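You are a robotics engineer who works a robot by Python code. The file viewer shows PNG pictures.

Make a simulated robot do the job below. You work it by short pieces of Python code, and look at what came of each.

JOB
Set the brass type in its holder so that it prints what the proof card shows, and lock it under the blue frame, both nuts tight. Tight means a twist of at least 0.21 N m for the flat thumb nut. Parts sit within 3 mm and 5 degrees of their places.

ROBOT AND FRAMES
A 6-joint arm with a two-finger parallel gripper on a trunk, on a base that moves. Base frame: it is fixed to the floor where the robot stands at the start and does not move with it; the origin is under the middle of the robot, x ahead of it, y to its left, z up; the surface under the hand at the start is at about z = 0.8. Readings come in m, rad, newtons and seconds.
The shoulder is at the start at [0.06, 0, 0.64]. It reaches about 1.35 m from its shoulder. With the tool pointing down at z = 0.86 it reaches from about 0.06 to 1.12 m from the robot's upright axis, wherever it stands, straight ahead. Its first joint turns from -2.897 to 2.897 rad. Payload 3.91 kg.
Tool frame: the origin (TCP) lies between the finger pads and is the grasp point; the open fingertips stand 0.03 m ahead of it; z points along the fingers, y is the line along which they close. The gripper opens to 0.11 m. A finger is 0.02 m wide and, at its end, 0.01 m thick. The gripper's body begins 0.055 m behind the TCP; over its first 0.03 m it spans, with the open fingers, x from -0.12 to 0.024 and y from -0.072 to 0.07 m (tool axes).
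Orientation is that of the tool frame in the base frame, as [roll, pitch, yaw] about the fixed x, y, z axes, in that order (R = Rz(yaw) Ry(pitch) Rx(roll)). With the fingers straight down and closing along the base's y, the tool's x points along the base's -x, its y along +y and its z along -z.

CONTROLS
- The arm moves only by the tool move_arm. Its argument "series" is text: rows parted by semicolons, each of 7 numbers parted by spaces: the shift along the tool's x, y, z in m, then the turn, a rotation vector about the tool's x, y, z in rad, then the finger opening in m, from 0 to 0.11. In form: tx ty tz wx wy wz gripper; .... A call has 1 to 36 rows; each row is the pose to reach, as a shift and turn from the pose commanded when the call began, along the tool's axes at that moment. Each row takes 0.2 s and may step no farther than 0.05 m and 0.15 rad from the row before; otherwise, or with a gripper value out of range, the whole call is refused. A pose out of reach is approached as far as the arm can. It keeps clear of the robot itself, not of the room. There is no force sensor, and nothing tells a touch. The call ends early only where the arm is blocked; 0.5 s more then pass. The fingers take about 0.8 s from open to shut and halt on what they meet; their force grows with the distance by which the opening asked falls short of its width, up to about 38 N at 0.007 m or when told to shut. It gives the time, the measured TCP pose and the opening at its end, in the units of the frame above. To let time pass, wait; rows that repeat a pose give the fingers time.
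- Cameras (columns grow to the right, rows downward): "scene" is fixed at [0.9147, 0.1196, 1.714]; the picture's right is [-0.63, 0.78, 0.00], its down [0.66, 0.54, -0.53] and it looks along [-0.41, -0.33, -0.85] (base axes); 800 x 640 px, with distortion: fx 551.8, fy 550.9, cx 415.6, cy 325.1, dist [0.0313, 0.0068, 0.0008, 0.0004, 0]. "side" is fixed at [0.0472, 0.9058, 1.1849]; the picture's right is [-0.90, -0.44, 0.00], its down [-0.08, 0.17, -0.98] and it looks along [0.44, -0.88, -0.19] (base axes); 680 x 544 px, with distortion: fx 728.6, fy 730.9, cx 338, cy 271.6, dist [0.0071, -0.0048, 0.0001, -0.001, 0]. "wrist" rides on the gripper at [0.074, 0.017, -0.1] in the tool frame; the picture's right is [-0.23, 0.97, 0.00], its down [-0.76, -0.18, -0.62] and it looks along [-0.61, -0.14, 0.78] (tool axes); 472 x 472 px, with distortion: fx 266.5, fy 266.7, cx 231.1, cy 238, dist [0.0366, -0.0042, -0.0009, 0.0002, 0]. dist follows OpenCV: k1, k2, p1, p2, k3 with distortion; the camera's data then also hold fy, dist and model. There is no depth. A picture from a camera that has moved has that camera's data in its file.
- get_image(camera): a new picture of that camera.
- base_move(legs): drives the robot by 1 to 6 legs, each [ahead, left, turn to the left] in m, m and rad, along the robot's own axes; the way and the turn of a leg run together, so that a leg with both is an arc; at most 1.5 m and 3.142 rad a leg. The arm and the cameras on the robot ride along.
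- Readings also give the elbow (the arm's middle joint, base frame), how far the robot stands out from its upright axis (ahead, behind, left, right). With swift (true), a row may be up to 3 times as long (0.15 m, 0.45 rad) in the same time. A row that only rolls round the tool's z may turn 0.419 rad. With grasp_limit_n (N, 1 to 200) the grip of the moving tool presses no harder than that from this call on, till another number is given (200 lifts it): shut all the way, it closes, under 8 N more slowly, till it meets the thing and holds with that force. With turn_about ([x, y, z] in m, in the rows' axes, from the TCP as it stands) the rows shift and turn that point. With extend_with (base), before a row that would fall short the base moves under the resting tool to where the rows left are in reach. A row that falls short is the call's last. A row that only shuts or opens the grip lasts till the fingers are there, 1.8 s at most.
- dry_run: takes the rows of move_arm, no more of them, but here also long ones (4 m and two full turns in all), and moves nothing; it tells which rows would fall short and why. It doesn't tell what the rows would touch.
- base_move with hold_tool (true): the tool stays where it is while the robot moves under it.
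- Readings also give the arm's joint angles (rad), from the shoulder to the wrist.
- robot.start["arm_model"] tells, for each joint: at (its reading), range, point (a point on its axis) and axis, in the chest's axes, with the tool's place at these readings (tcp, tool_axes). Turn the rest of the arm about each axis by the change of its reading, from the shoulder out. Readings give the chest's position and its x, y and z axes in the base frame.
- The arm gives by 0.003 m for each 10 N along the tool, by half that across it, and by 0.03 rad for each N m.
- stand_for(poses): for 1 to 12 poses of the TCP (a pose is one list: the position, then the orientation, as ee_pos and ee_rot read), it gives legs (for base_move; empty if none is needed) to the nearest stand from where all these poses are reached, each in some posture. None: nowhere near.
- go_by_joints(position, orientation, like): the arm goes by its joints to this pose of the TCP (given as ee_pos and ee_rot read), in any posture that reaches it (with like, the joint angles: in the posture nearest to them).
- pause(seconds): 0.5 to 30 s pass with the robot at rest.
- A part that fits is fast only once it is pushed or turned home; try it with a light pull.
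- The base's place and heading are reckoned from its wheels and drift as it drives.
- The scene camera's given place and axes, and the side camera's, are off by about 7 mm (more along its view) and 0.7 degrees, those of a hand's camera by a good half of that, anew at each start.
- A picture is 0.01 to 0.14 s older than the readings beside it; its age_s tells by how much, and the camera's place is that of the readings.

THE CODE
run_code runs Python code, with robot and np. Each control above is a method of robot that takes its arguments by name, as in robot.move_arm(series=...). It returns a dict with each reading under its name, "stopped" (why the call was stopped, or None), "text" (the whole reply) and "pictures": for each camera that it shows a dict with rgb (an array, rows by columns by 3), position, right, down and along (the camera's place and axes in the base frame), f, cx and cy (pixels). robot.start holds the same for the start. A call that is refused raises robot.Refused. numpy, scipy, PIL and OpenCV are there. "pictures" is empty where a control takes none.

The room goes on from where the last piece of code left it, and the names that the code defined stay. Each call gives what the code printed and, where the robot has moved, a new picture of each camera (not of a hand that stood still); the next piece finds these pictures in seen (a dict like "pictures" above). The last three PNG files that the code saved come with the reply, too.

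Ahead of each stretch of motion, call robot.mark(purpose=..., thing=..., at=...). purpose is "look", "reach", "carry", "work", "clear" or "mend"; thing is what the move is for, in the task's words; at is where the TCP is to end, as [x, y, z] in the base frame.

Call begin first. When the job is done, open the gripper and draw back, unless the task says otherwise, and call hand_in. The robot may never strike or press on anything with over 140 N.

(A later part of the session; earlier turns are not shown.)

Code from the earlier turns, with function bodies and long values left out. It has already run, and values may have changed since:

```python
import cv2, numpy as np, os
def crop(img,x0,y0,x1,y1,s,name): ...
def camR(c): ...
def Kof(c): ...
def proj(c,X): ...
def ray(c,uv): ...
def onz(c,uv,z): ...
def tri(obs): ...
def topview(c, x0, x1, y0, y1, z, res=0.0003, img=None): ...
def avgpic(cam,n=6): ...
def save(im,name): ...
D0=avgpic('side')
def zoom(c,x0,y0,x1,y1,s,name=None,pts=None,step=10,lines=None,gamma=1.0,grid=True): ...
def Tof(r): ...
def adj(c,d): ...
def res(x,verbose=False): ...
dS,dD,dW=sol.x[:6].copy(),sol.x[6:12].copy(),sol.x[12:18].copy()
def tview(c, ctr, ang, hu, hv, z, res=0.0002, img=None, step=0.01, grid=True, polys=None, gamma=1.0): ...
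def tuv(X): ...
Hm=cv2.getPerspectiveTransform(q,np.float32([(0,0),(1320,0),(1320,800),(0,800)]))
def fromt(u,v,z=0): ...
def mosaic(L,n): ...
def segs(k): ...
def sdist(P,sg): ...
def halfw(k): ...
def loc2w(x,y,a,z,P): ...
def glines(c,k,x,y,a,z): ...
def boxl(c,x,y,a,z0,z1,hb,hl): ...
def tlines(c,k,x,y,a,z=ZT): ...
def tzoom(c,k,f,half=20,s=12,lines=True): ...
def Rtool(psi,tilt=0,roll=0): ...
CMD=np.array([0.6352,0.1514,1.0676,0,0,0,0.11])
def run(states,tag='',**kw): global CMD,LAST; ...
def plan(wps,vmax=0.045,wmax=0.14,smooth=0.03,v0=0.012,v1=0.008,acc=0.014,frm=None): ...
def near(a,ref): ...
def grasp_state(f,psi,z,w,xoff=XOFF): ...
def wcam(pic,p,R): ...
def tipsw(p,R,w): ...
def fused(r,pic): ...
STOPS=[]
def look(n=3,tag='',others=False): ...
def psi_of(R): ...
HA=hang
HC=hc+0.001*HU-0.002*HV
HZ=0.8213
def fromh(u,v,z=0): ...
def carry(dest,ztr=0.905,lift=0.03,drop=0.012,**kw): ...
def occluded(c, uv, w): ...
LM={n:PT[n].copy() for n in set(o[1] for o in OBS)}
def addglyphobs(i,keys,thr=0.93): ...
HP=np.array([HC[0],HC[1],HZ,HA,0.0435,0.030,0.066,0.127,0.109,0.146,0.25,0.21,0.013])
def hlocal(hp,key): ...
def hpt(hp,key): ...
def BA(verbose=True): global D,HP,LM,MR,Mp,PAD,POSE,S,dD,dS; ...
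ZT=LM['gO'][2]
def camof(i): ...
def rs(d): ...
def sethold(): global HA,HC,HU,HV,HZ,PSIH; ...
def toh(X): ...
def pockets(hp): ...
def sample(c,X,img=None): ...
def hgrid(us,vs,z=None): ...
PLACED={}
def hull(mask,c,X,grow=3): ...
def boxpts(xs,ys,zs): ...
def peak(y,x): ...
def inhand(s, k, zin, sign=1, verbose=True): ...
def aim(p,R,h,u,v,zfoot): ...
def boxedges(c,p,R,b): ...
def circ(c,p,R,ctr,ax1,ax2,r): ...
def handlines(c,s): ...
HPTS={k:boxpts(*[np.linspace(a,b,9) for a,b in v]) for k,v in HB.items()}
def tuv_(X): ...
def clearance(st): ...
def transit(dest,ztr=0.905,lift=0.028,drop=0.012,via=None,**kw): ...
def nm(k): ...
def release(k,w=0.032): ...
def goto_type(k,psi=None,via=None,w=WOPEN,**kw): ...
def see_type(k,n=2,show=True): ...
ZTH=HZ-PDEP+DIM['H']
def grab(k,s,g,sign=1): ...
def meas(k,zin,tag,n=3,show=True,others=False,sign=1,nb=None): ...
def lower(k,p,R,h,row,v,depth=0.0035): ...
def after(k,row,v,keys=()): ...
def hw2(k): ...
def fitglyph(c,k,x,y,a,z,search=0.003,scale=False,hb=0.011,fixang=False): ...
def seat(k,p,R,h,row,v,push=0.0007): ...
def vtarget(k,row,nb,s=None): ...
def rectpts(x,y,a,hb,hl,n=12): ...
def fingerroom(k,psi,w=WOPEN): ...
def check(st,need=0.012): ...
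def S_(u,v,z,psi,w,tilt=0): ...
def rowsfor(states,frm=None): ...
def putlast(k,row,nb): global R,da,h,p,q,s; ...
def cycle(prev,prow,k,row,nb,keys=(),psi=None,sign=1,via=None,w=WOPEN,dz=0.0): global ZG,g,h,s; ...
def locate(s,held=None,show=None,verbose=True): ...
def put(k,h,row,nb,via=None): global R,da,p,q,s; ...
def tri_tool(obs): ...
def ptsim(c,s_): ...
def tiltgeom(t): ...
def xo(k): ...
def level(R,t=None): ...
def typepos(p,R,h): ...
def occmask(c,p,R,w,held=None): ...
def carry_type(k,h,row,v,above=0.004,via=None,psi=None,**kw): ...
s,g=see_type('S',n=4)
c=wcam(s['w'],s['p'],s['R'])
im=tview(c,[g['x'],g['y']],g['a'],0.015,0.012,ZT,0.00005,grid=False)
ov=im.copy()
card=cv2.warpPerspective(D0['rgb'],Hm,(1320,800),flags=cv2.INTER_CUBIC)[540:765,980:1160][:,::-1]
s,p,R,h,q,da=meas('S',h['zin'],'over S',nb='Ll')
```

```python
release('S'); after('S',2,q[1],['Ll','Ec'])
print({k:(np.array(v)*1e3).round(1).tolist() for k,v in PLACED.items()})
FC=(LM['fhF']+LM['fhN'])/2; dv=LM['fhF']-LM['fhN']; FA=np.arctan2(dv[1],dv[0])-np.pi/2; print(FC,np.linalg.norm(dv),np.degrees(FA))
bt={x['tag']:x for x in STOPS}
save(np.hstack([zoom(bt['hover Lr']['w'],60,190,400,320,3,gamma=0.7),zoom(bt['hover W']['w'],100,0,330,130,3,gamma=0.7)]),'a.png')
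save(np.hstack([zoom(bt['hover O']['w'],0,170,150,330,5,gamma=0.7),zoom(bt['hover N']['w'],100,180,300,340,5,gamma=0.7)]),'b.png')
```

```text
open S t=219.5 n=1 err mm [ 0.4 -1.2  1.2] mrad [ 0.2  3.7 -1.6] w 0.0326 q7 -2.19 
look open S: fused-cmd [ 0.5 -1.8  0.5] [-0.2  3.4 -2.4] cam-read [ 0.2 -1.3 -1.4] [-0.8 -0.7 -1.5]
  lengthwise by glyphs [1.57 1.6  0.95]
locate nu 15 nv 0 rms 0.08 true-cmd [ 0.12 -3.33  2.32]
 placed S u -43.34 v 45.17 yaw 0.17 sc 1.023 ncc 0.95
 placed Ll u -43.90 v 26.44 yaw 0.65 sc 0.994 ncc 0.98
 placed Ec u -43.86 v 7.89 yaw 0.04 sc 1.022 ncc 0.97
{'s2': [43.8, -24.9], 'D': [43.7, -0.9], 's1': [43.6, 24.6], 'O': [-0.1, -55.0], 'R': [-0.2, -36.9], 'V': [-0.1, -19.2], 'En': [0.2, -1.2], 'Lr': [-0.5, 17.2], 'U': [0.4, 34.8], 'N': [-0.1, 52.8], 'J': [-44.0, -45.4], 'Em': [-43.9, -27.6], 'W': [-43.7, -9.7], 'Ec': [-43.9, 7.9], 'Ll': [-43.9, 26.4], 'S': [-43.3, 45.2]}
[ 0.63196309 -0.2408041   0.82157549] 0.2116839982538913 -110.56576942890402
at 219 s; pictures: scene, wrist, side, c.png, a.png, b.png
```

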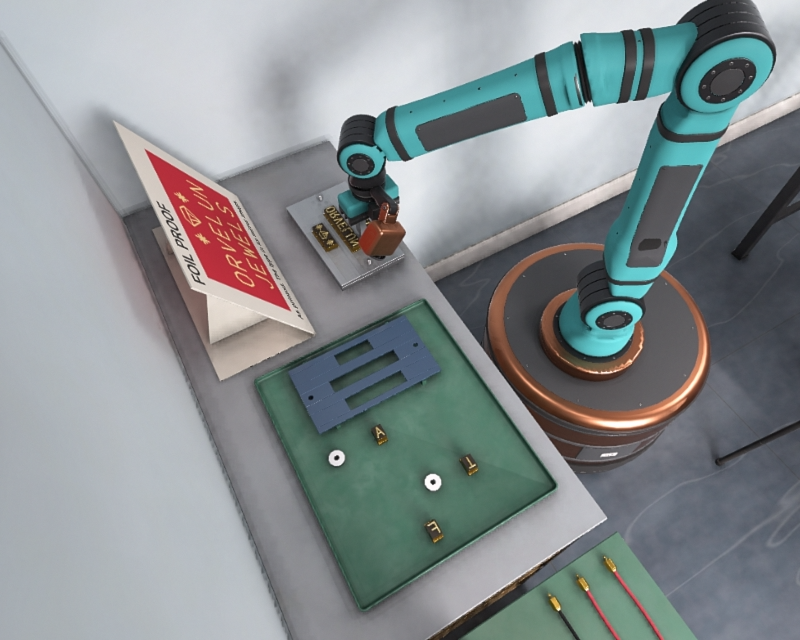

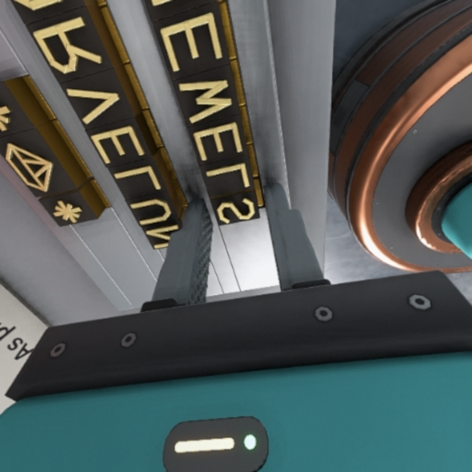

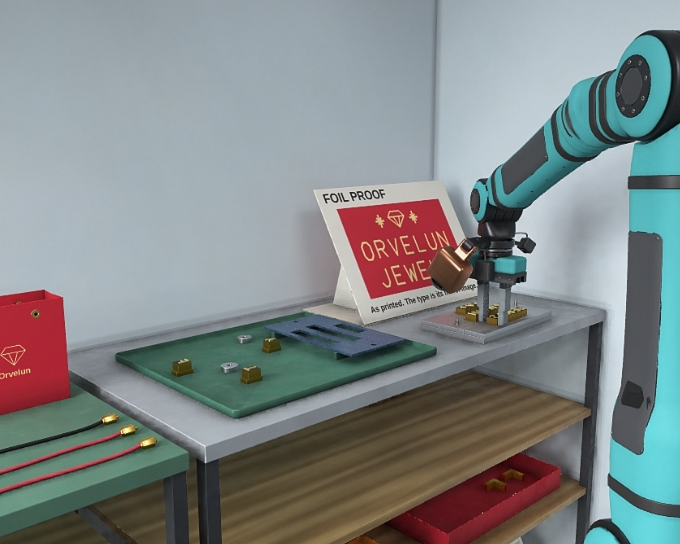

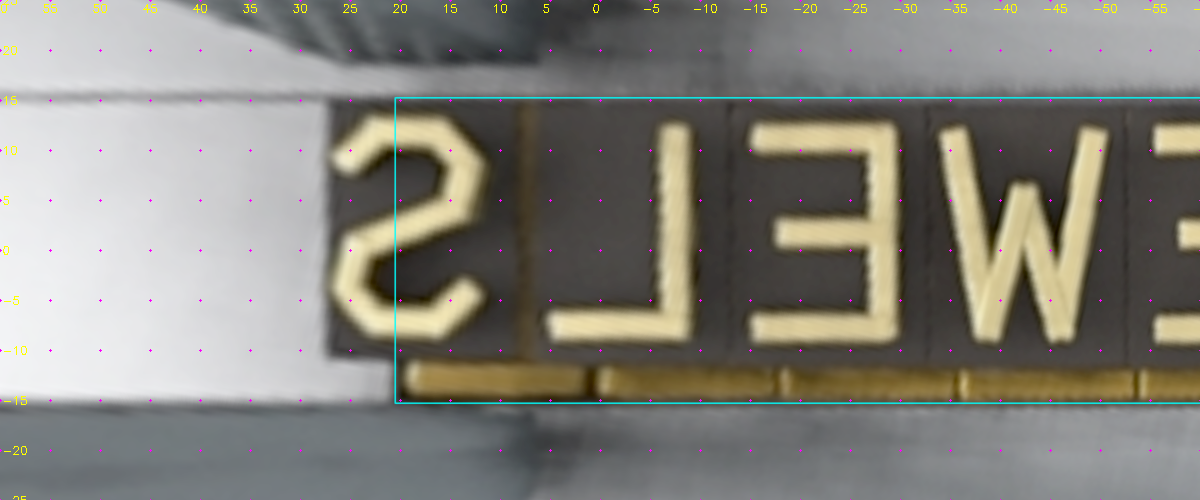

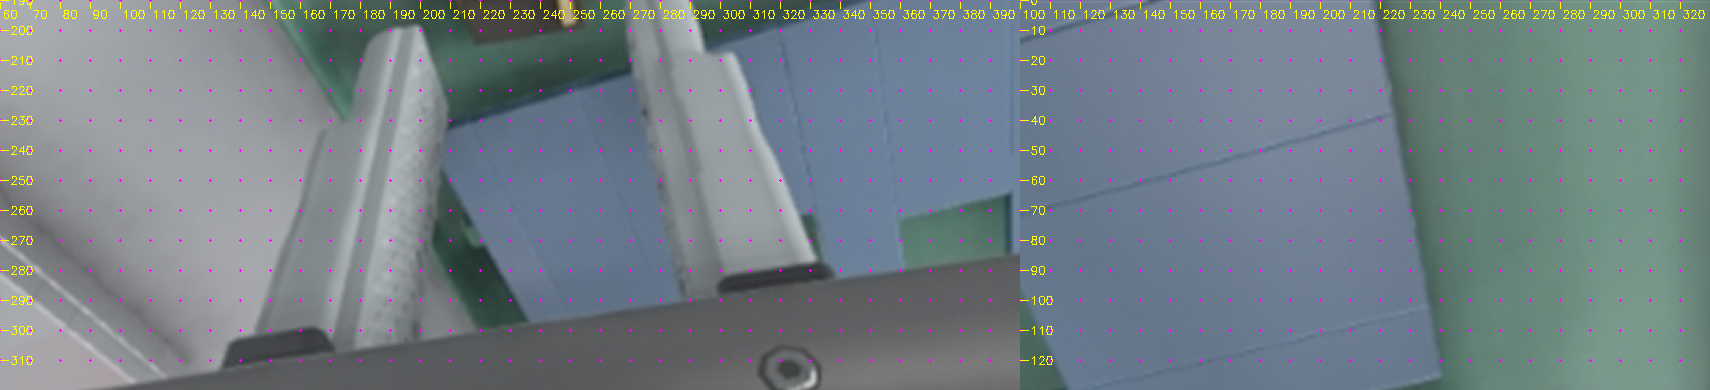

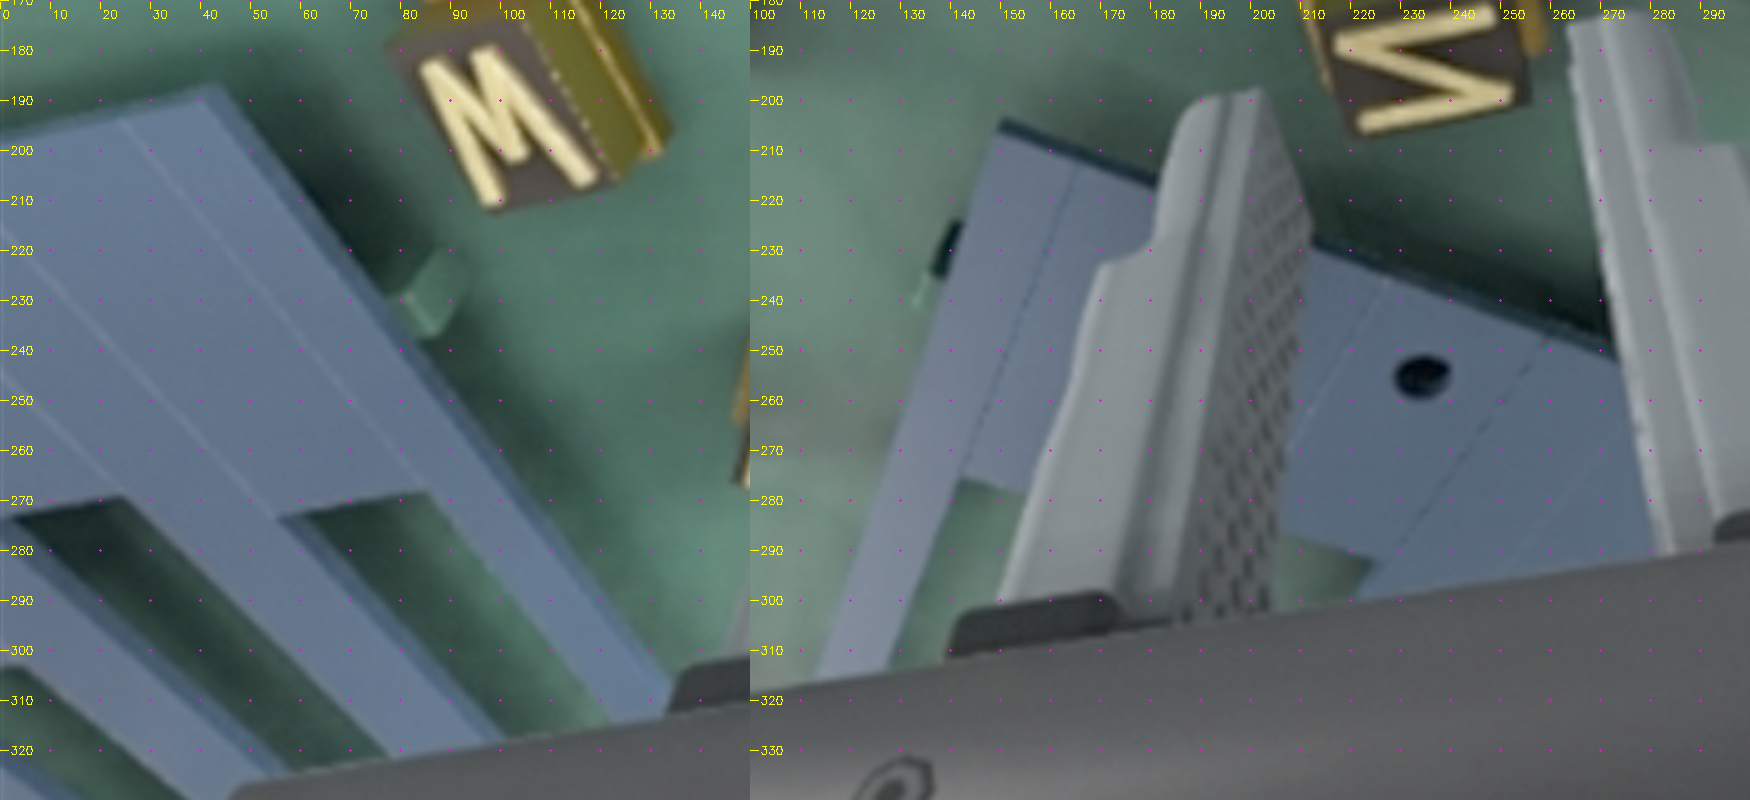

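```python
FZ=FC[2]
def cam_(s): return wcam(s['w'],s.get('pl',s['p']),s.get('Rl',s['R']))
for tag,a,b in (('hover N',(149.5,207.3),(150.5,203.5)),('hover O',(40.7,189),(44.3,186.3))):
    c=cam_(bt[tag]); X=onz(c,a,FZ)[0]
    print(tag,X.round(4),[(t,(proj(c,X-[0,0,t*1e-3])[0]-b).round(1).tolist()) for t in (2,3,4,5)])
Sx=adj(avgpic('scene',6),dS)
save(tview(Sx,FC,FA,0.08,0.13,FZ,0.0002),'a.png')
L=[tview(cam_(bt[t]),FC,FA,0.08,0.13,FZ,0.0004,step=0.02) for t in ('hover N','hover O','hover Lr','hover Em')]
save(mosaic(L,2),'b.png')
L=[]
for t,key in (('open O',-1),('over Em',-1),('open J',-1),('over N',1),('open N',1),('open Lr',1)):
    s_=bt[t]; c=cam_(s_); X=hpt(HP,('s',0,key)); u=proj(c,X-[0,0,0.006])[0]
    t_=np.linspace(0,2*np.pi,30); ln=[proj(c,X+np.c_[0.003*np.cos(t_),0.003*np.sin(t_),0*t_+dz]) for dz in(0,-HP[12])]
    L.append(zoom(c,u[0]-22,u[1]-22,u[0]+22,u[1]+22,11,lines=ln,grid=False)[:480,:480])
save(mosaic(L,3),'c.png')
```

```text
hover N [ 0.7676 -0.2202  0.8216] [(2, [-0.2, 2.1]), (3, [0.1, 1.3]), (4, [0.5, 0.5]), (5, [0.9, -0.3])]
hover O [ 0.5421 -0.1338  0.8216] [(2, [-1.7, 1.1]), (3, [-0.8, 0.4]), (4, [0.1, -0.4]), (5, [1.0, -1.2])]
at 219 s; pictures: a.png, b.png, c.png
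```

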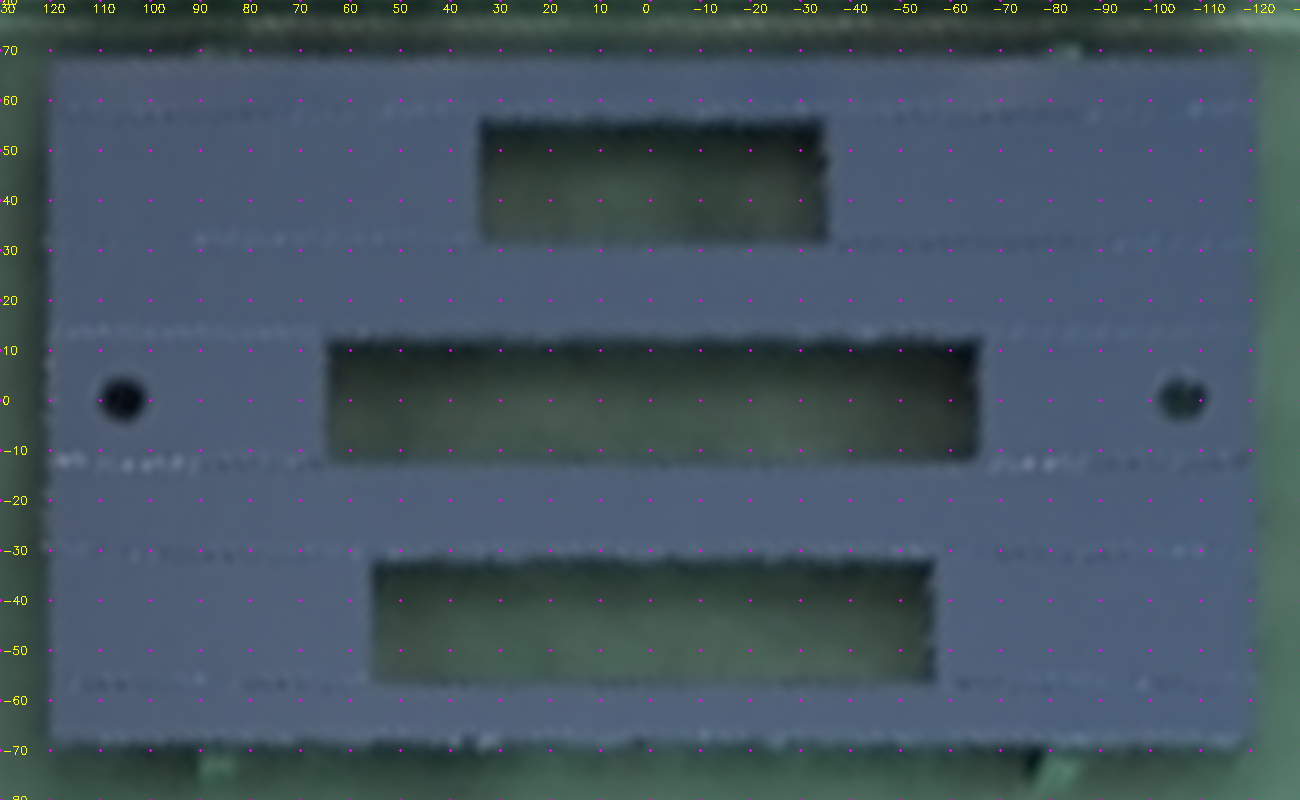

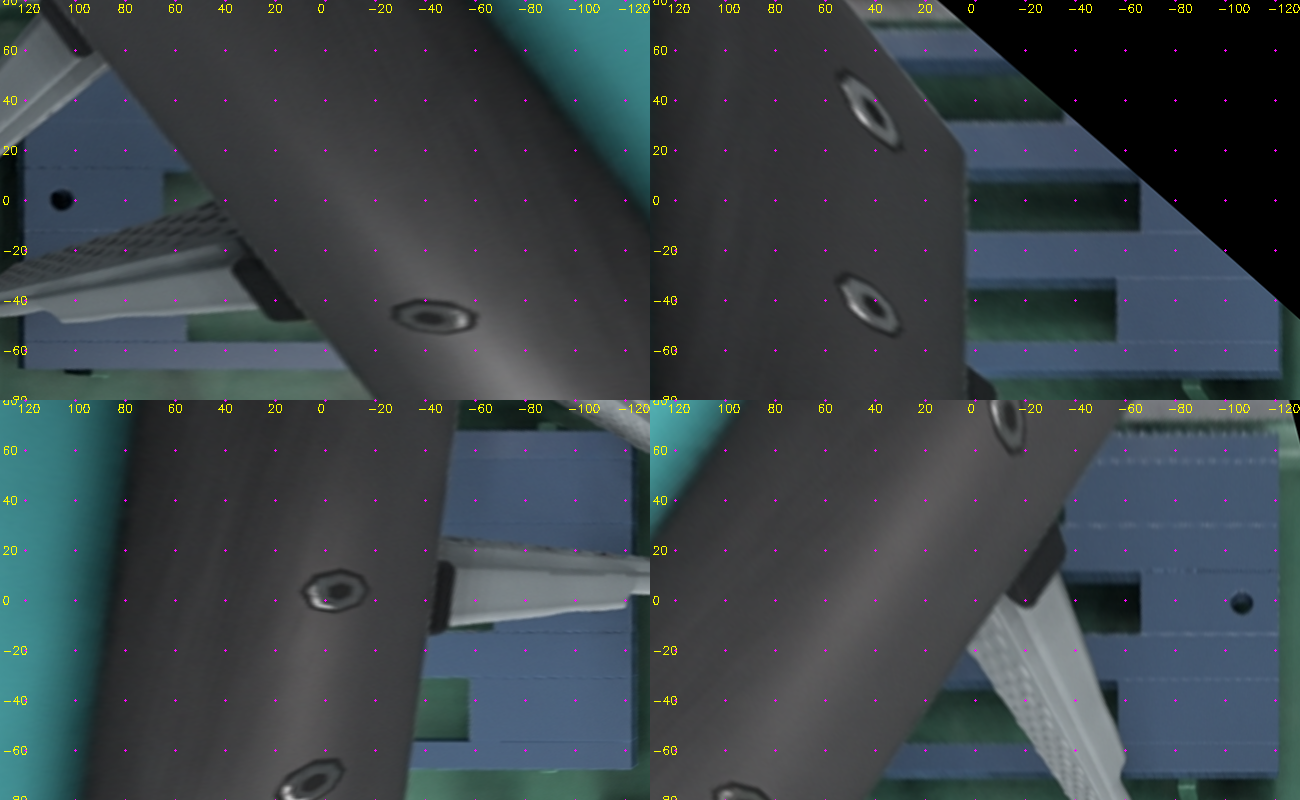

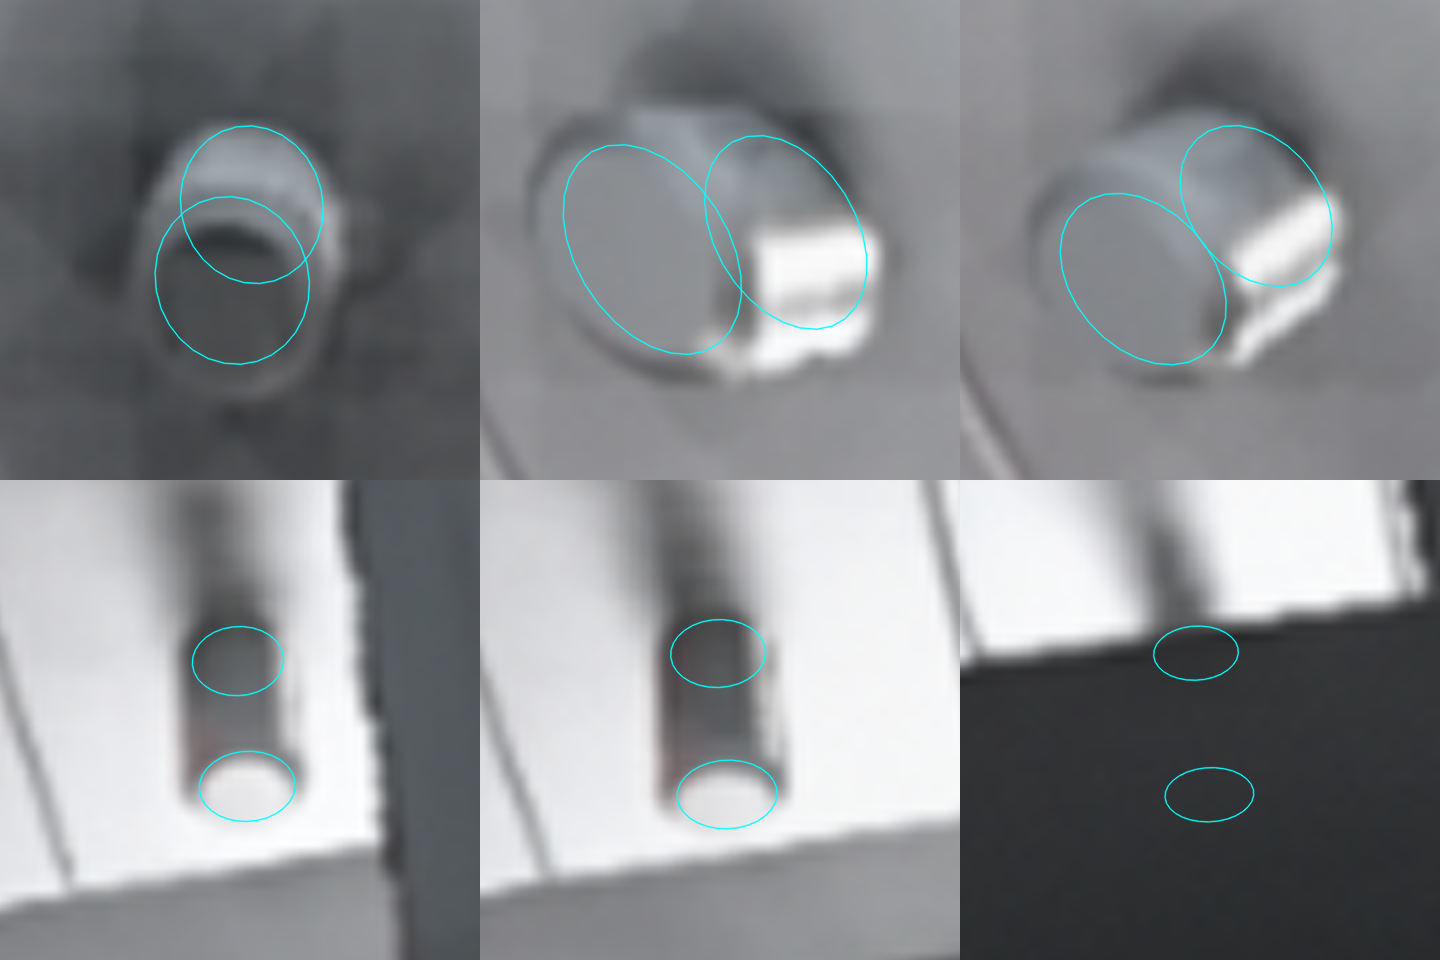

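```python
FU=np.array([np.cos(FA),np.sin(FA),0]);FV=np.array([-np.sin(FA),np.cos(FA),0])
GV=-0.09275; WF=0.065
psiF=near(FA,-1.9)
hF=np.r_[FC+GV*FV+[0,0,0.03+0.011],psiF,0,0,WF]; hF[:3]-=np.array([-0.0005,-0.0005,0.001])
st=transit(hF,ztr=0.895,wmax=0.145); check(st)
robot.mark(purpose='reach',thing='blue frame',at=list(FC+GV*FV+[0,0,0.0255]))
run(st,'hover frame')
s=look(4,'hover frame',True); c=cam_(s)
save(tview(c,FC+GV*FV+0.03*FV,FA,0.08,0.085,FZ,0.00012,step=0.005,gamma=0.8),'a.png')
Sx=adj(s['S'],dS); save(tview(Sx,HC,HA,0.08,0.13,ZTH,0.0002),'b.png')
```

```text
rows 26, least clearance 100 mm (cop-card); every row is in reach
hover frame t=225.1 n=26 err mm [-0.3 -3.  -0.1] mrad [-1.9  3.5  3.1] w 0.0648 q7 1.52 
look hover frame: fused-cmd [ 0.3 -3.   0.1] [-1.8  4.6  1.9] cam-read [1.2 0.  0.3] [ 0.2  2.2 -2.5]
at 225 s; pictures: scene, wrist, side, a.png, b.png
```

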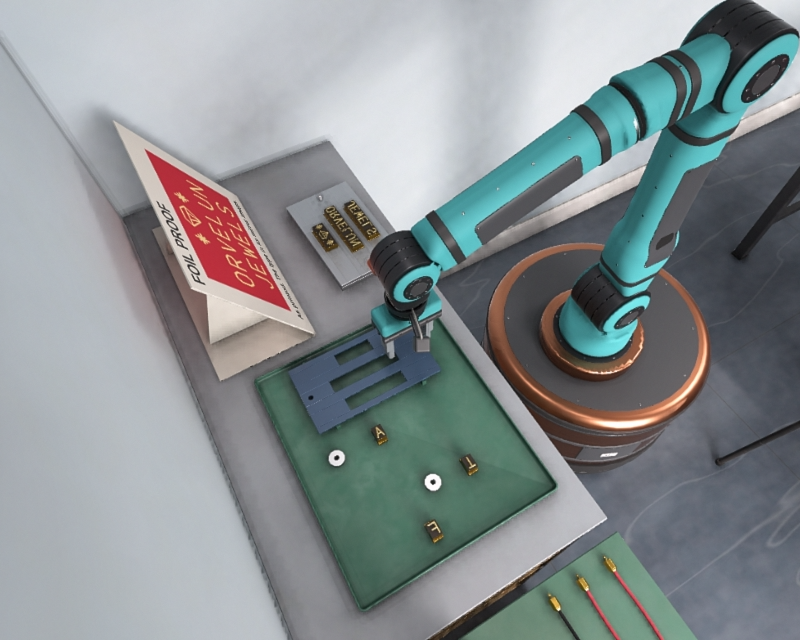

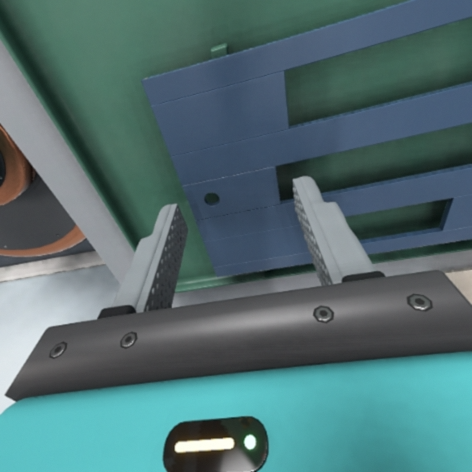

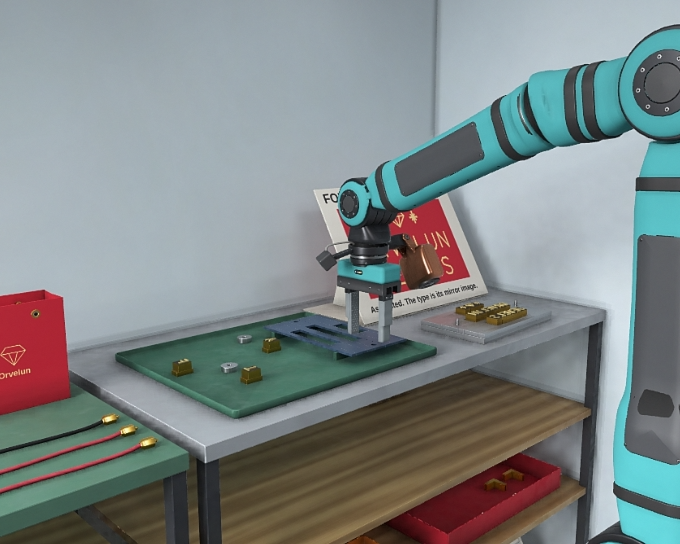

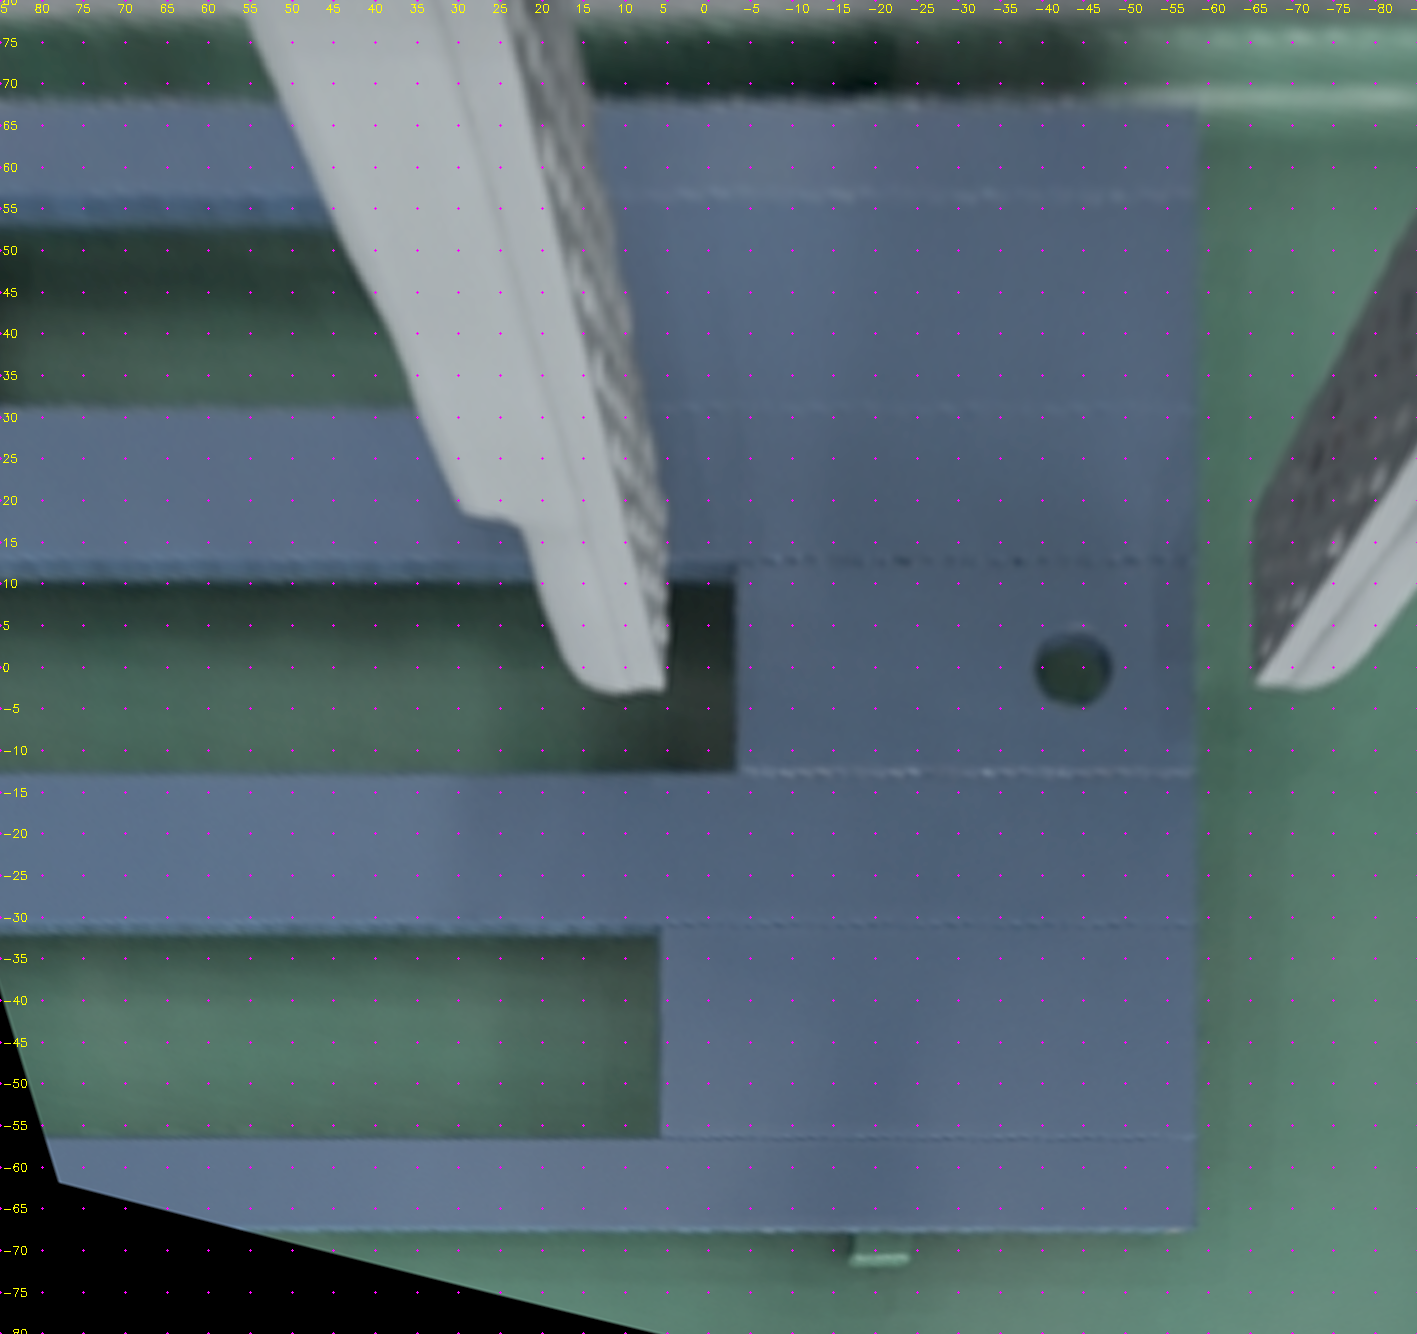

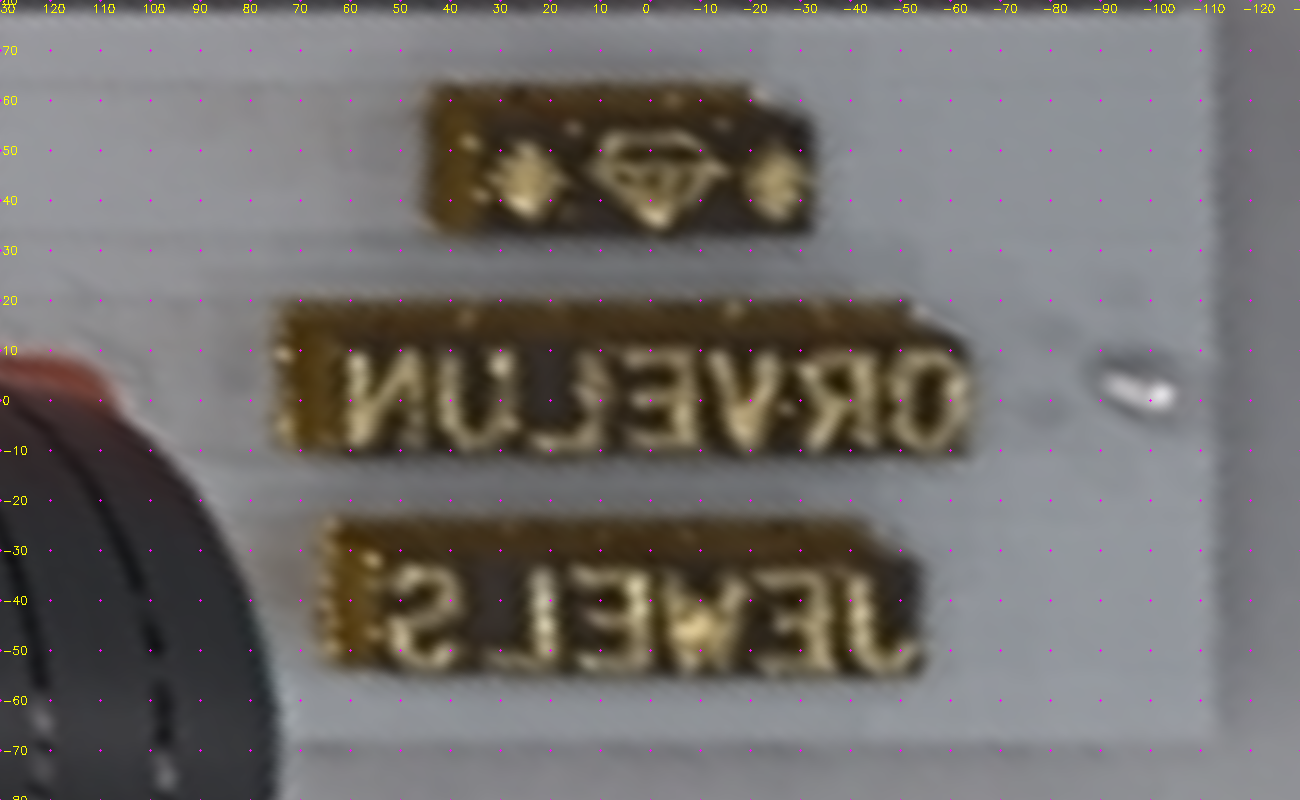

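```python
cS=adj(avgpic('scene',4),dS); cD=adj(avgpic('side',4),dD)
save(cS['rgb'],'scene.png'); save(cD['rgb'],'side.png'); save(cv2.resize(s['w']['rgb'],None,fx=2,fy=2,interpolation=cv2.INTER_CUBIC),'wrist.png')
print({k:(v.min(0).round(3),v.max(0).round(3)) for k,v in HPTS.items()})
```

```text
{'body': (array([-0.025, -0.064, -0.1  ]), array([ 0.025,  0.064, -0.045])), 'cop': (array([-0.125, -0.072, -0.15 ]), array([-0.045,  0.03 , -0.05 ])), 'cam': (array([ 0.061, -0.002, -0.132]), array([ 0.101,  0.037, -0.092])), 'wr': (array([-0.036, -0.036, -0.165]), array([ 0.088,  0.036, -0.1  ]))}
at 225 s; pictures: scene.png, side.png, wrist.png
```

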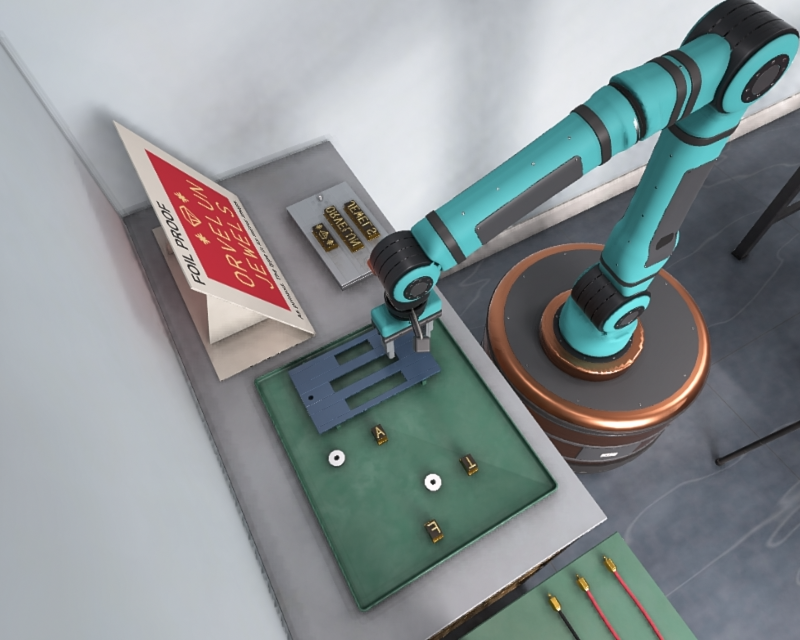

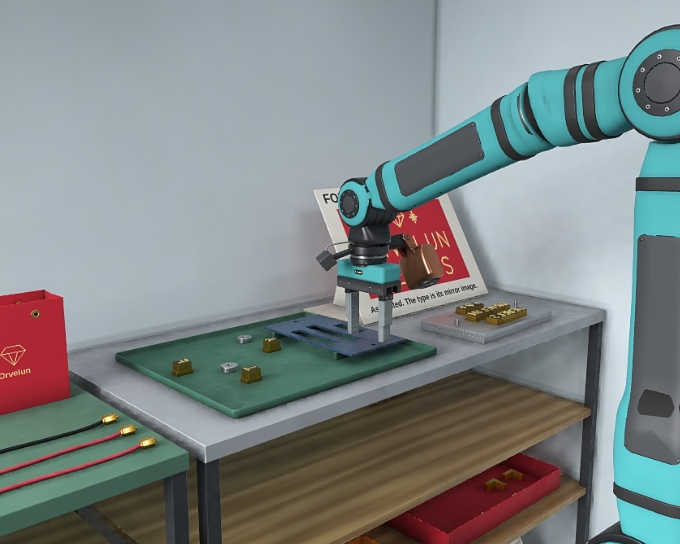

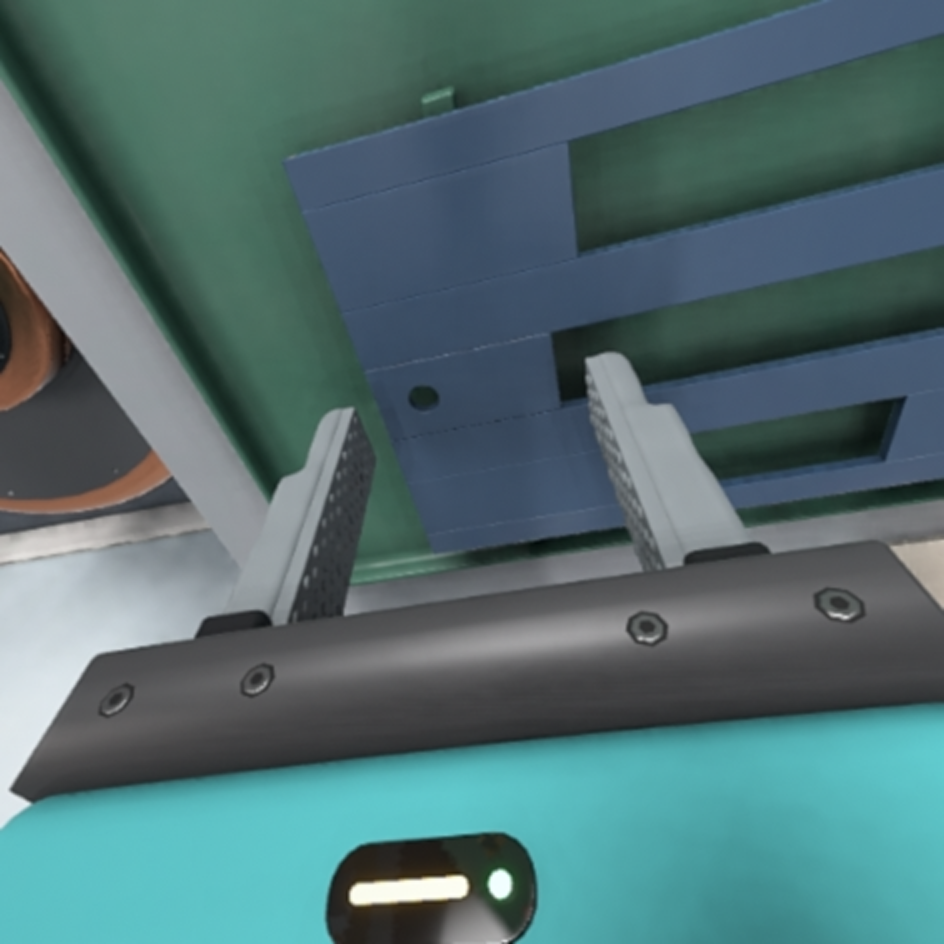

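```python
tgt=FC+(-0.0937)*FV
g=CMD.copy(); g[:2]+=(tgt-s['p'])[:2]; g[2]=FZ+0.0252-(s['p'][2]-CMD[2])
m=g.copy(); m[2]=CMD[2]-0.005
robot.mark(purpose='reach',thing='blue frame',at=[float(x) for x in g[:3]])
st=plan([m,g],vmax=0.006,smooth=0.003,v0=0.004,v1=0.003,acc=0.002)
print(len(st)); run(st,'down to frame')
s=look(4,'at frame',others=True)
c=cam_(s)
a=tview(c,FC+(GV+0.02)*FV,FA,0.075,0.06,FZ,res=0.0002)
save(a,'a.png'); save(cv2.resize(s['w']['rgb'],None,fx=2,fy=2,interpolation=cv2.INTER_CUBIC),'b.png')
print('tcp in frame coords',((s['p']-FC)@FU*1e3).round(1),((s['p']-FC)@FV*1e3).round(1),((s['p'][2]-0.03-FZ)*1e3).round(1))
```

```text
4
down to frame t=226.3 n=4 err mm [ 0.9 -1.8  0.7] mrad [-1.6  4.4  4.1] w 0.0648 q7 1.52 
look at frame: fused-cmd [ 0.9 -1.7  1.4] [-2.7  4.9  4.1] cam-read [-0.1  0.2  1.3] [-2.3  1.  -0.1]
tcp in frame coords -1.4 -93.6 -3.5
at 226 s; pictures: scene, wrist, side, a.png, b.png
```

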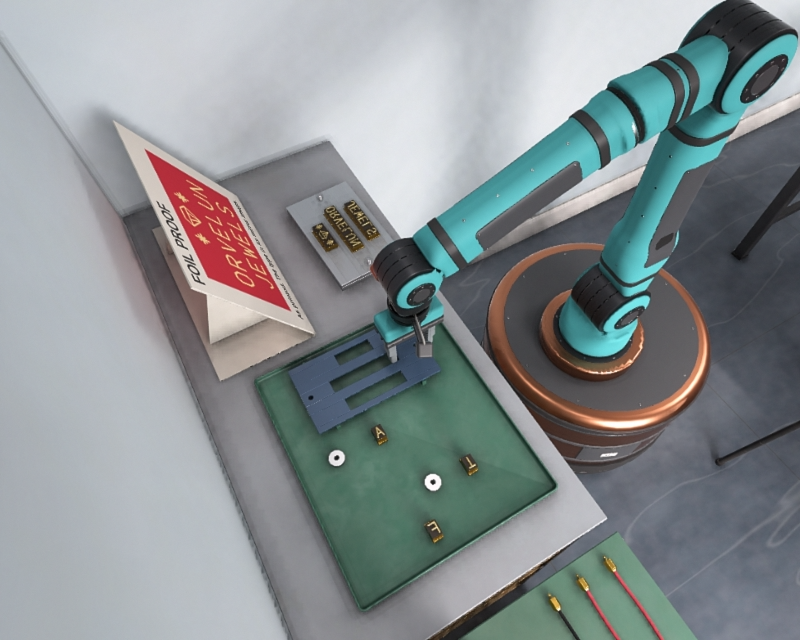

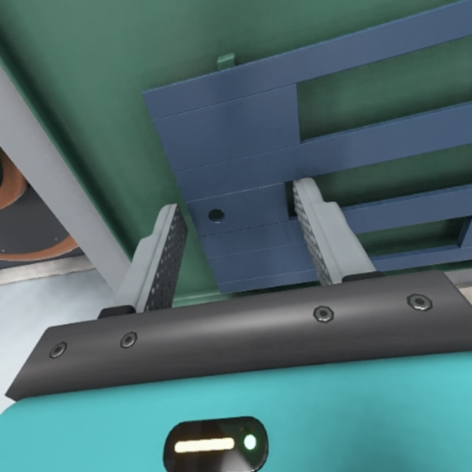

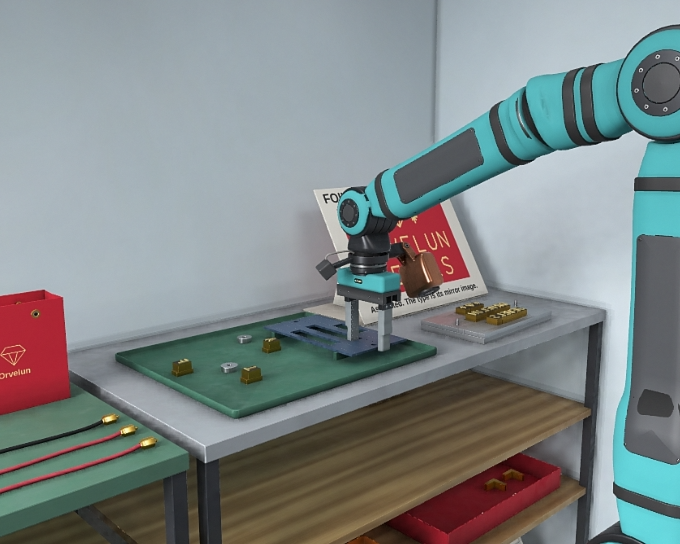

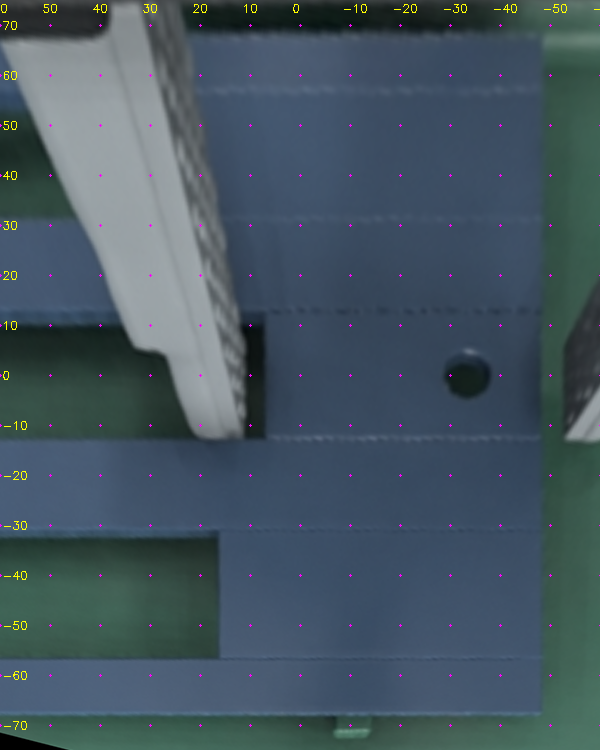

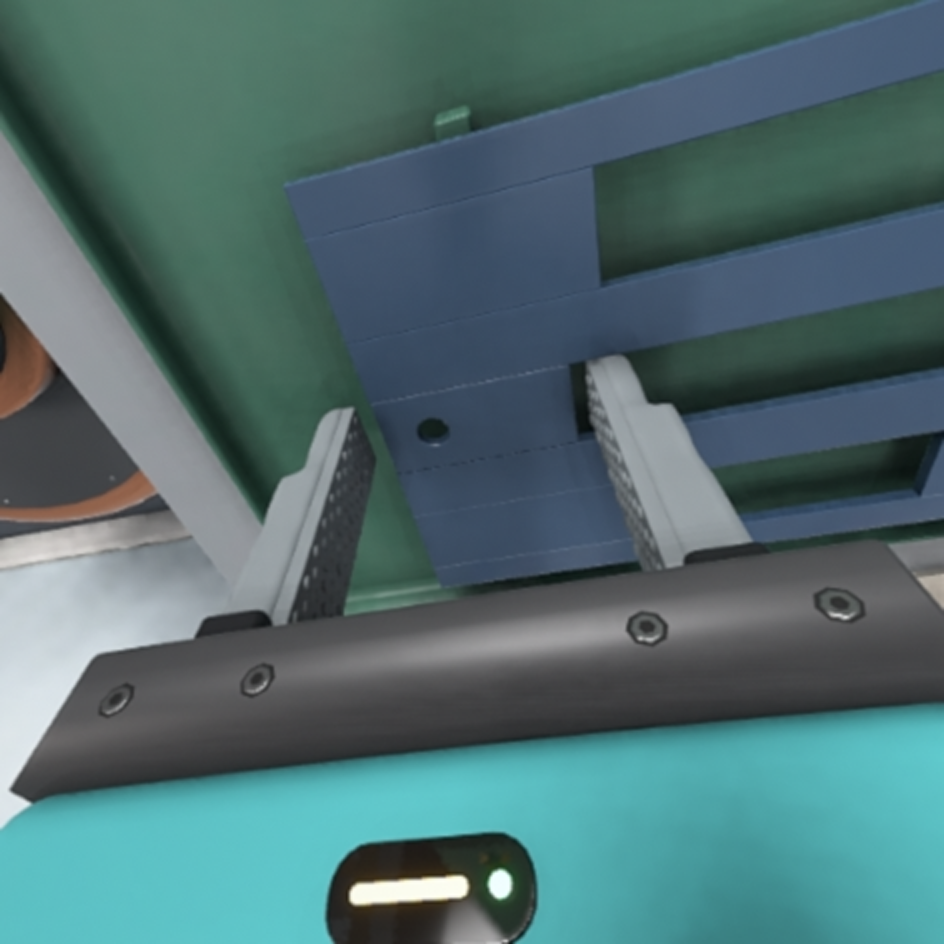

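```python
s0=STOPS[-2]
A=zoom(s0['w'],275,165,335,225,8,grid=False,gamma=0.7); B=zoom(s['w'],275,165,335,225,8,grid=False,gamma=0.7)
C=zoom(s['D'],335,315,405,365,7,grid=False,gamma=0.7)
save(np.hstack([A,B]),'a.png'); save(C,'b.png')
```

```text
at 226 s; pictures: a.png, b.png
```

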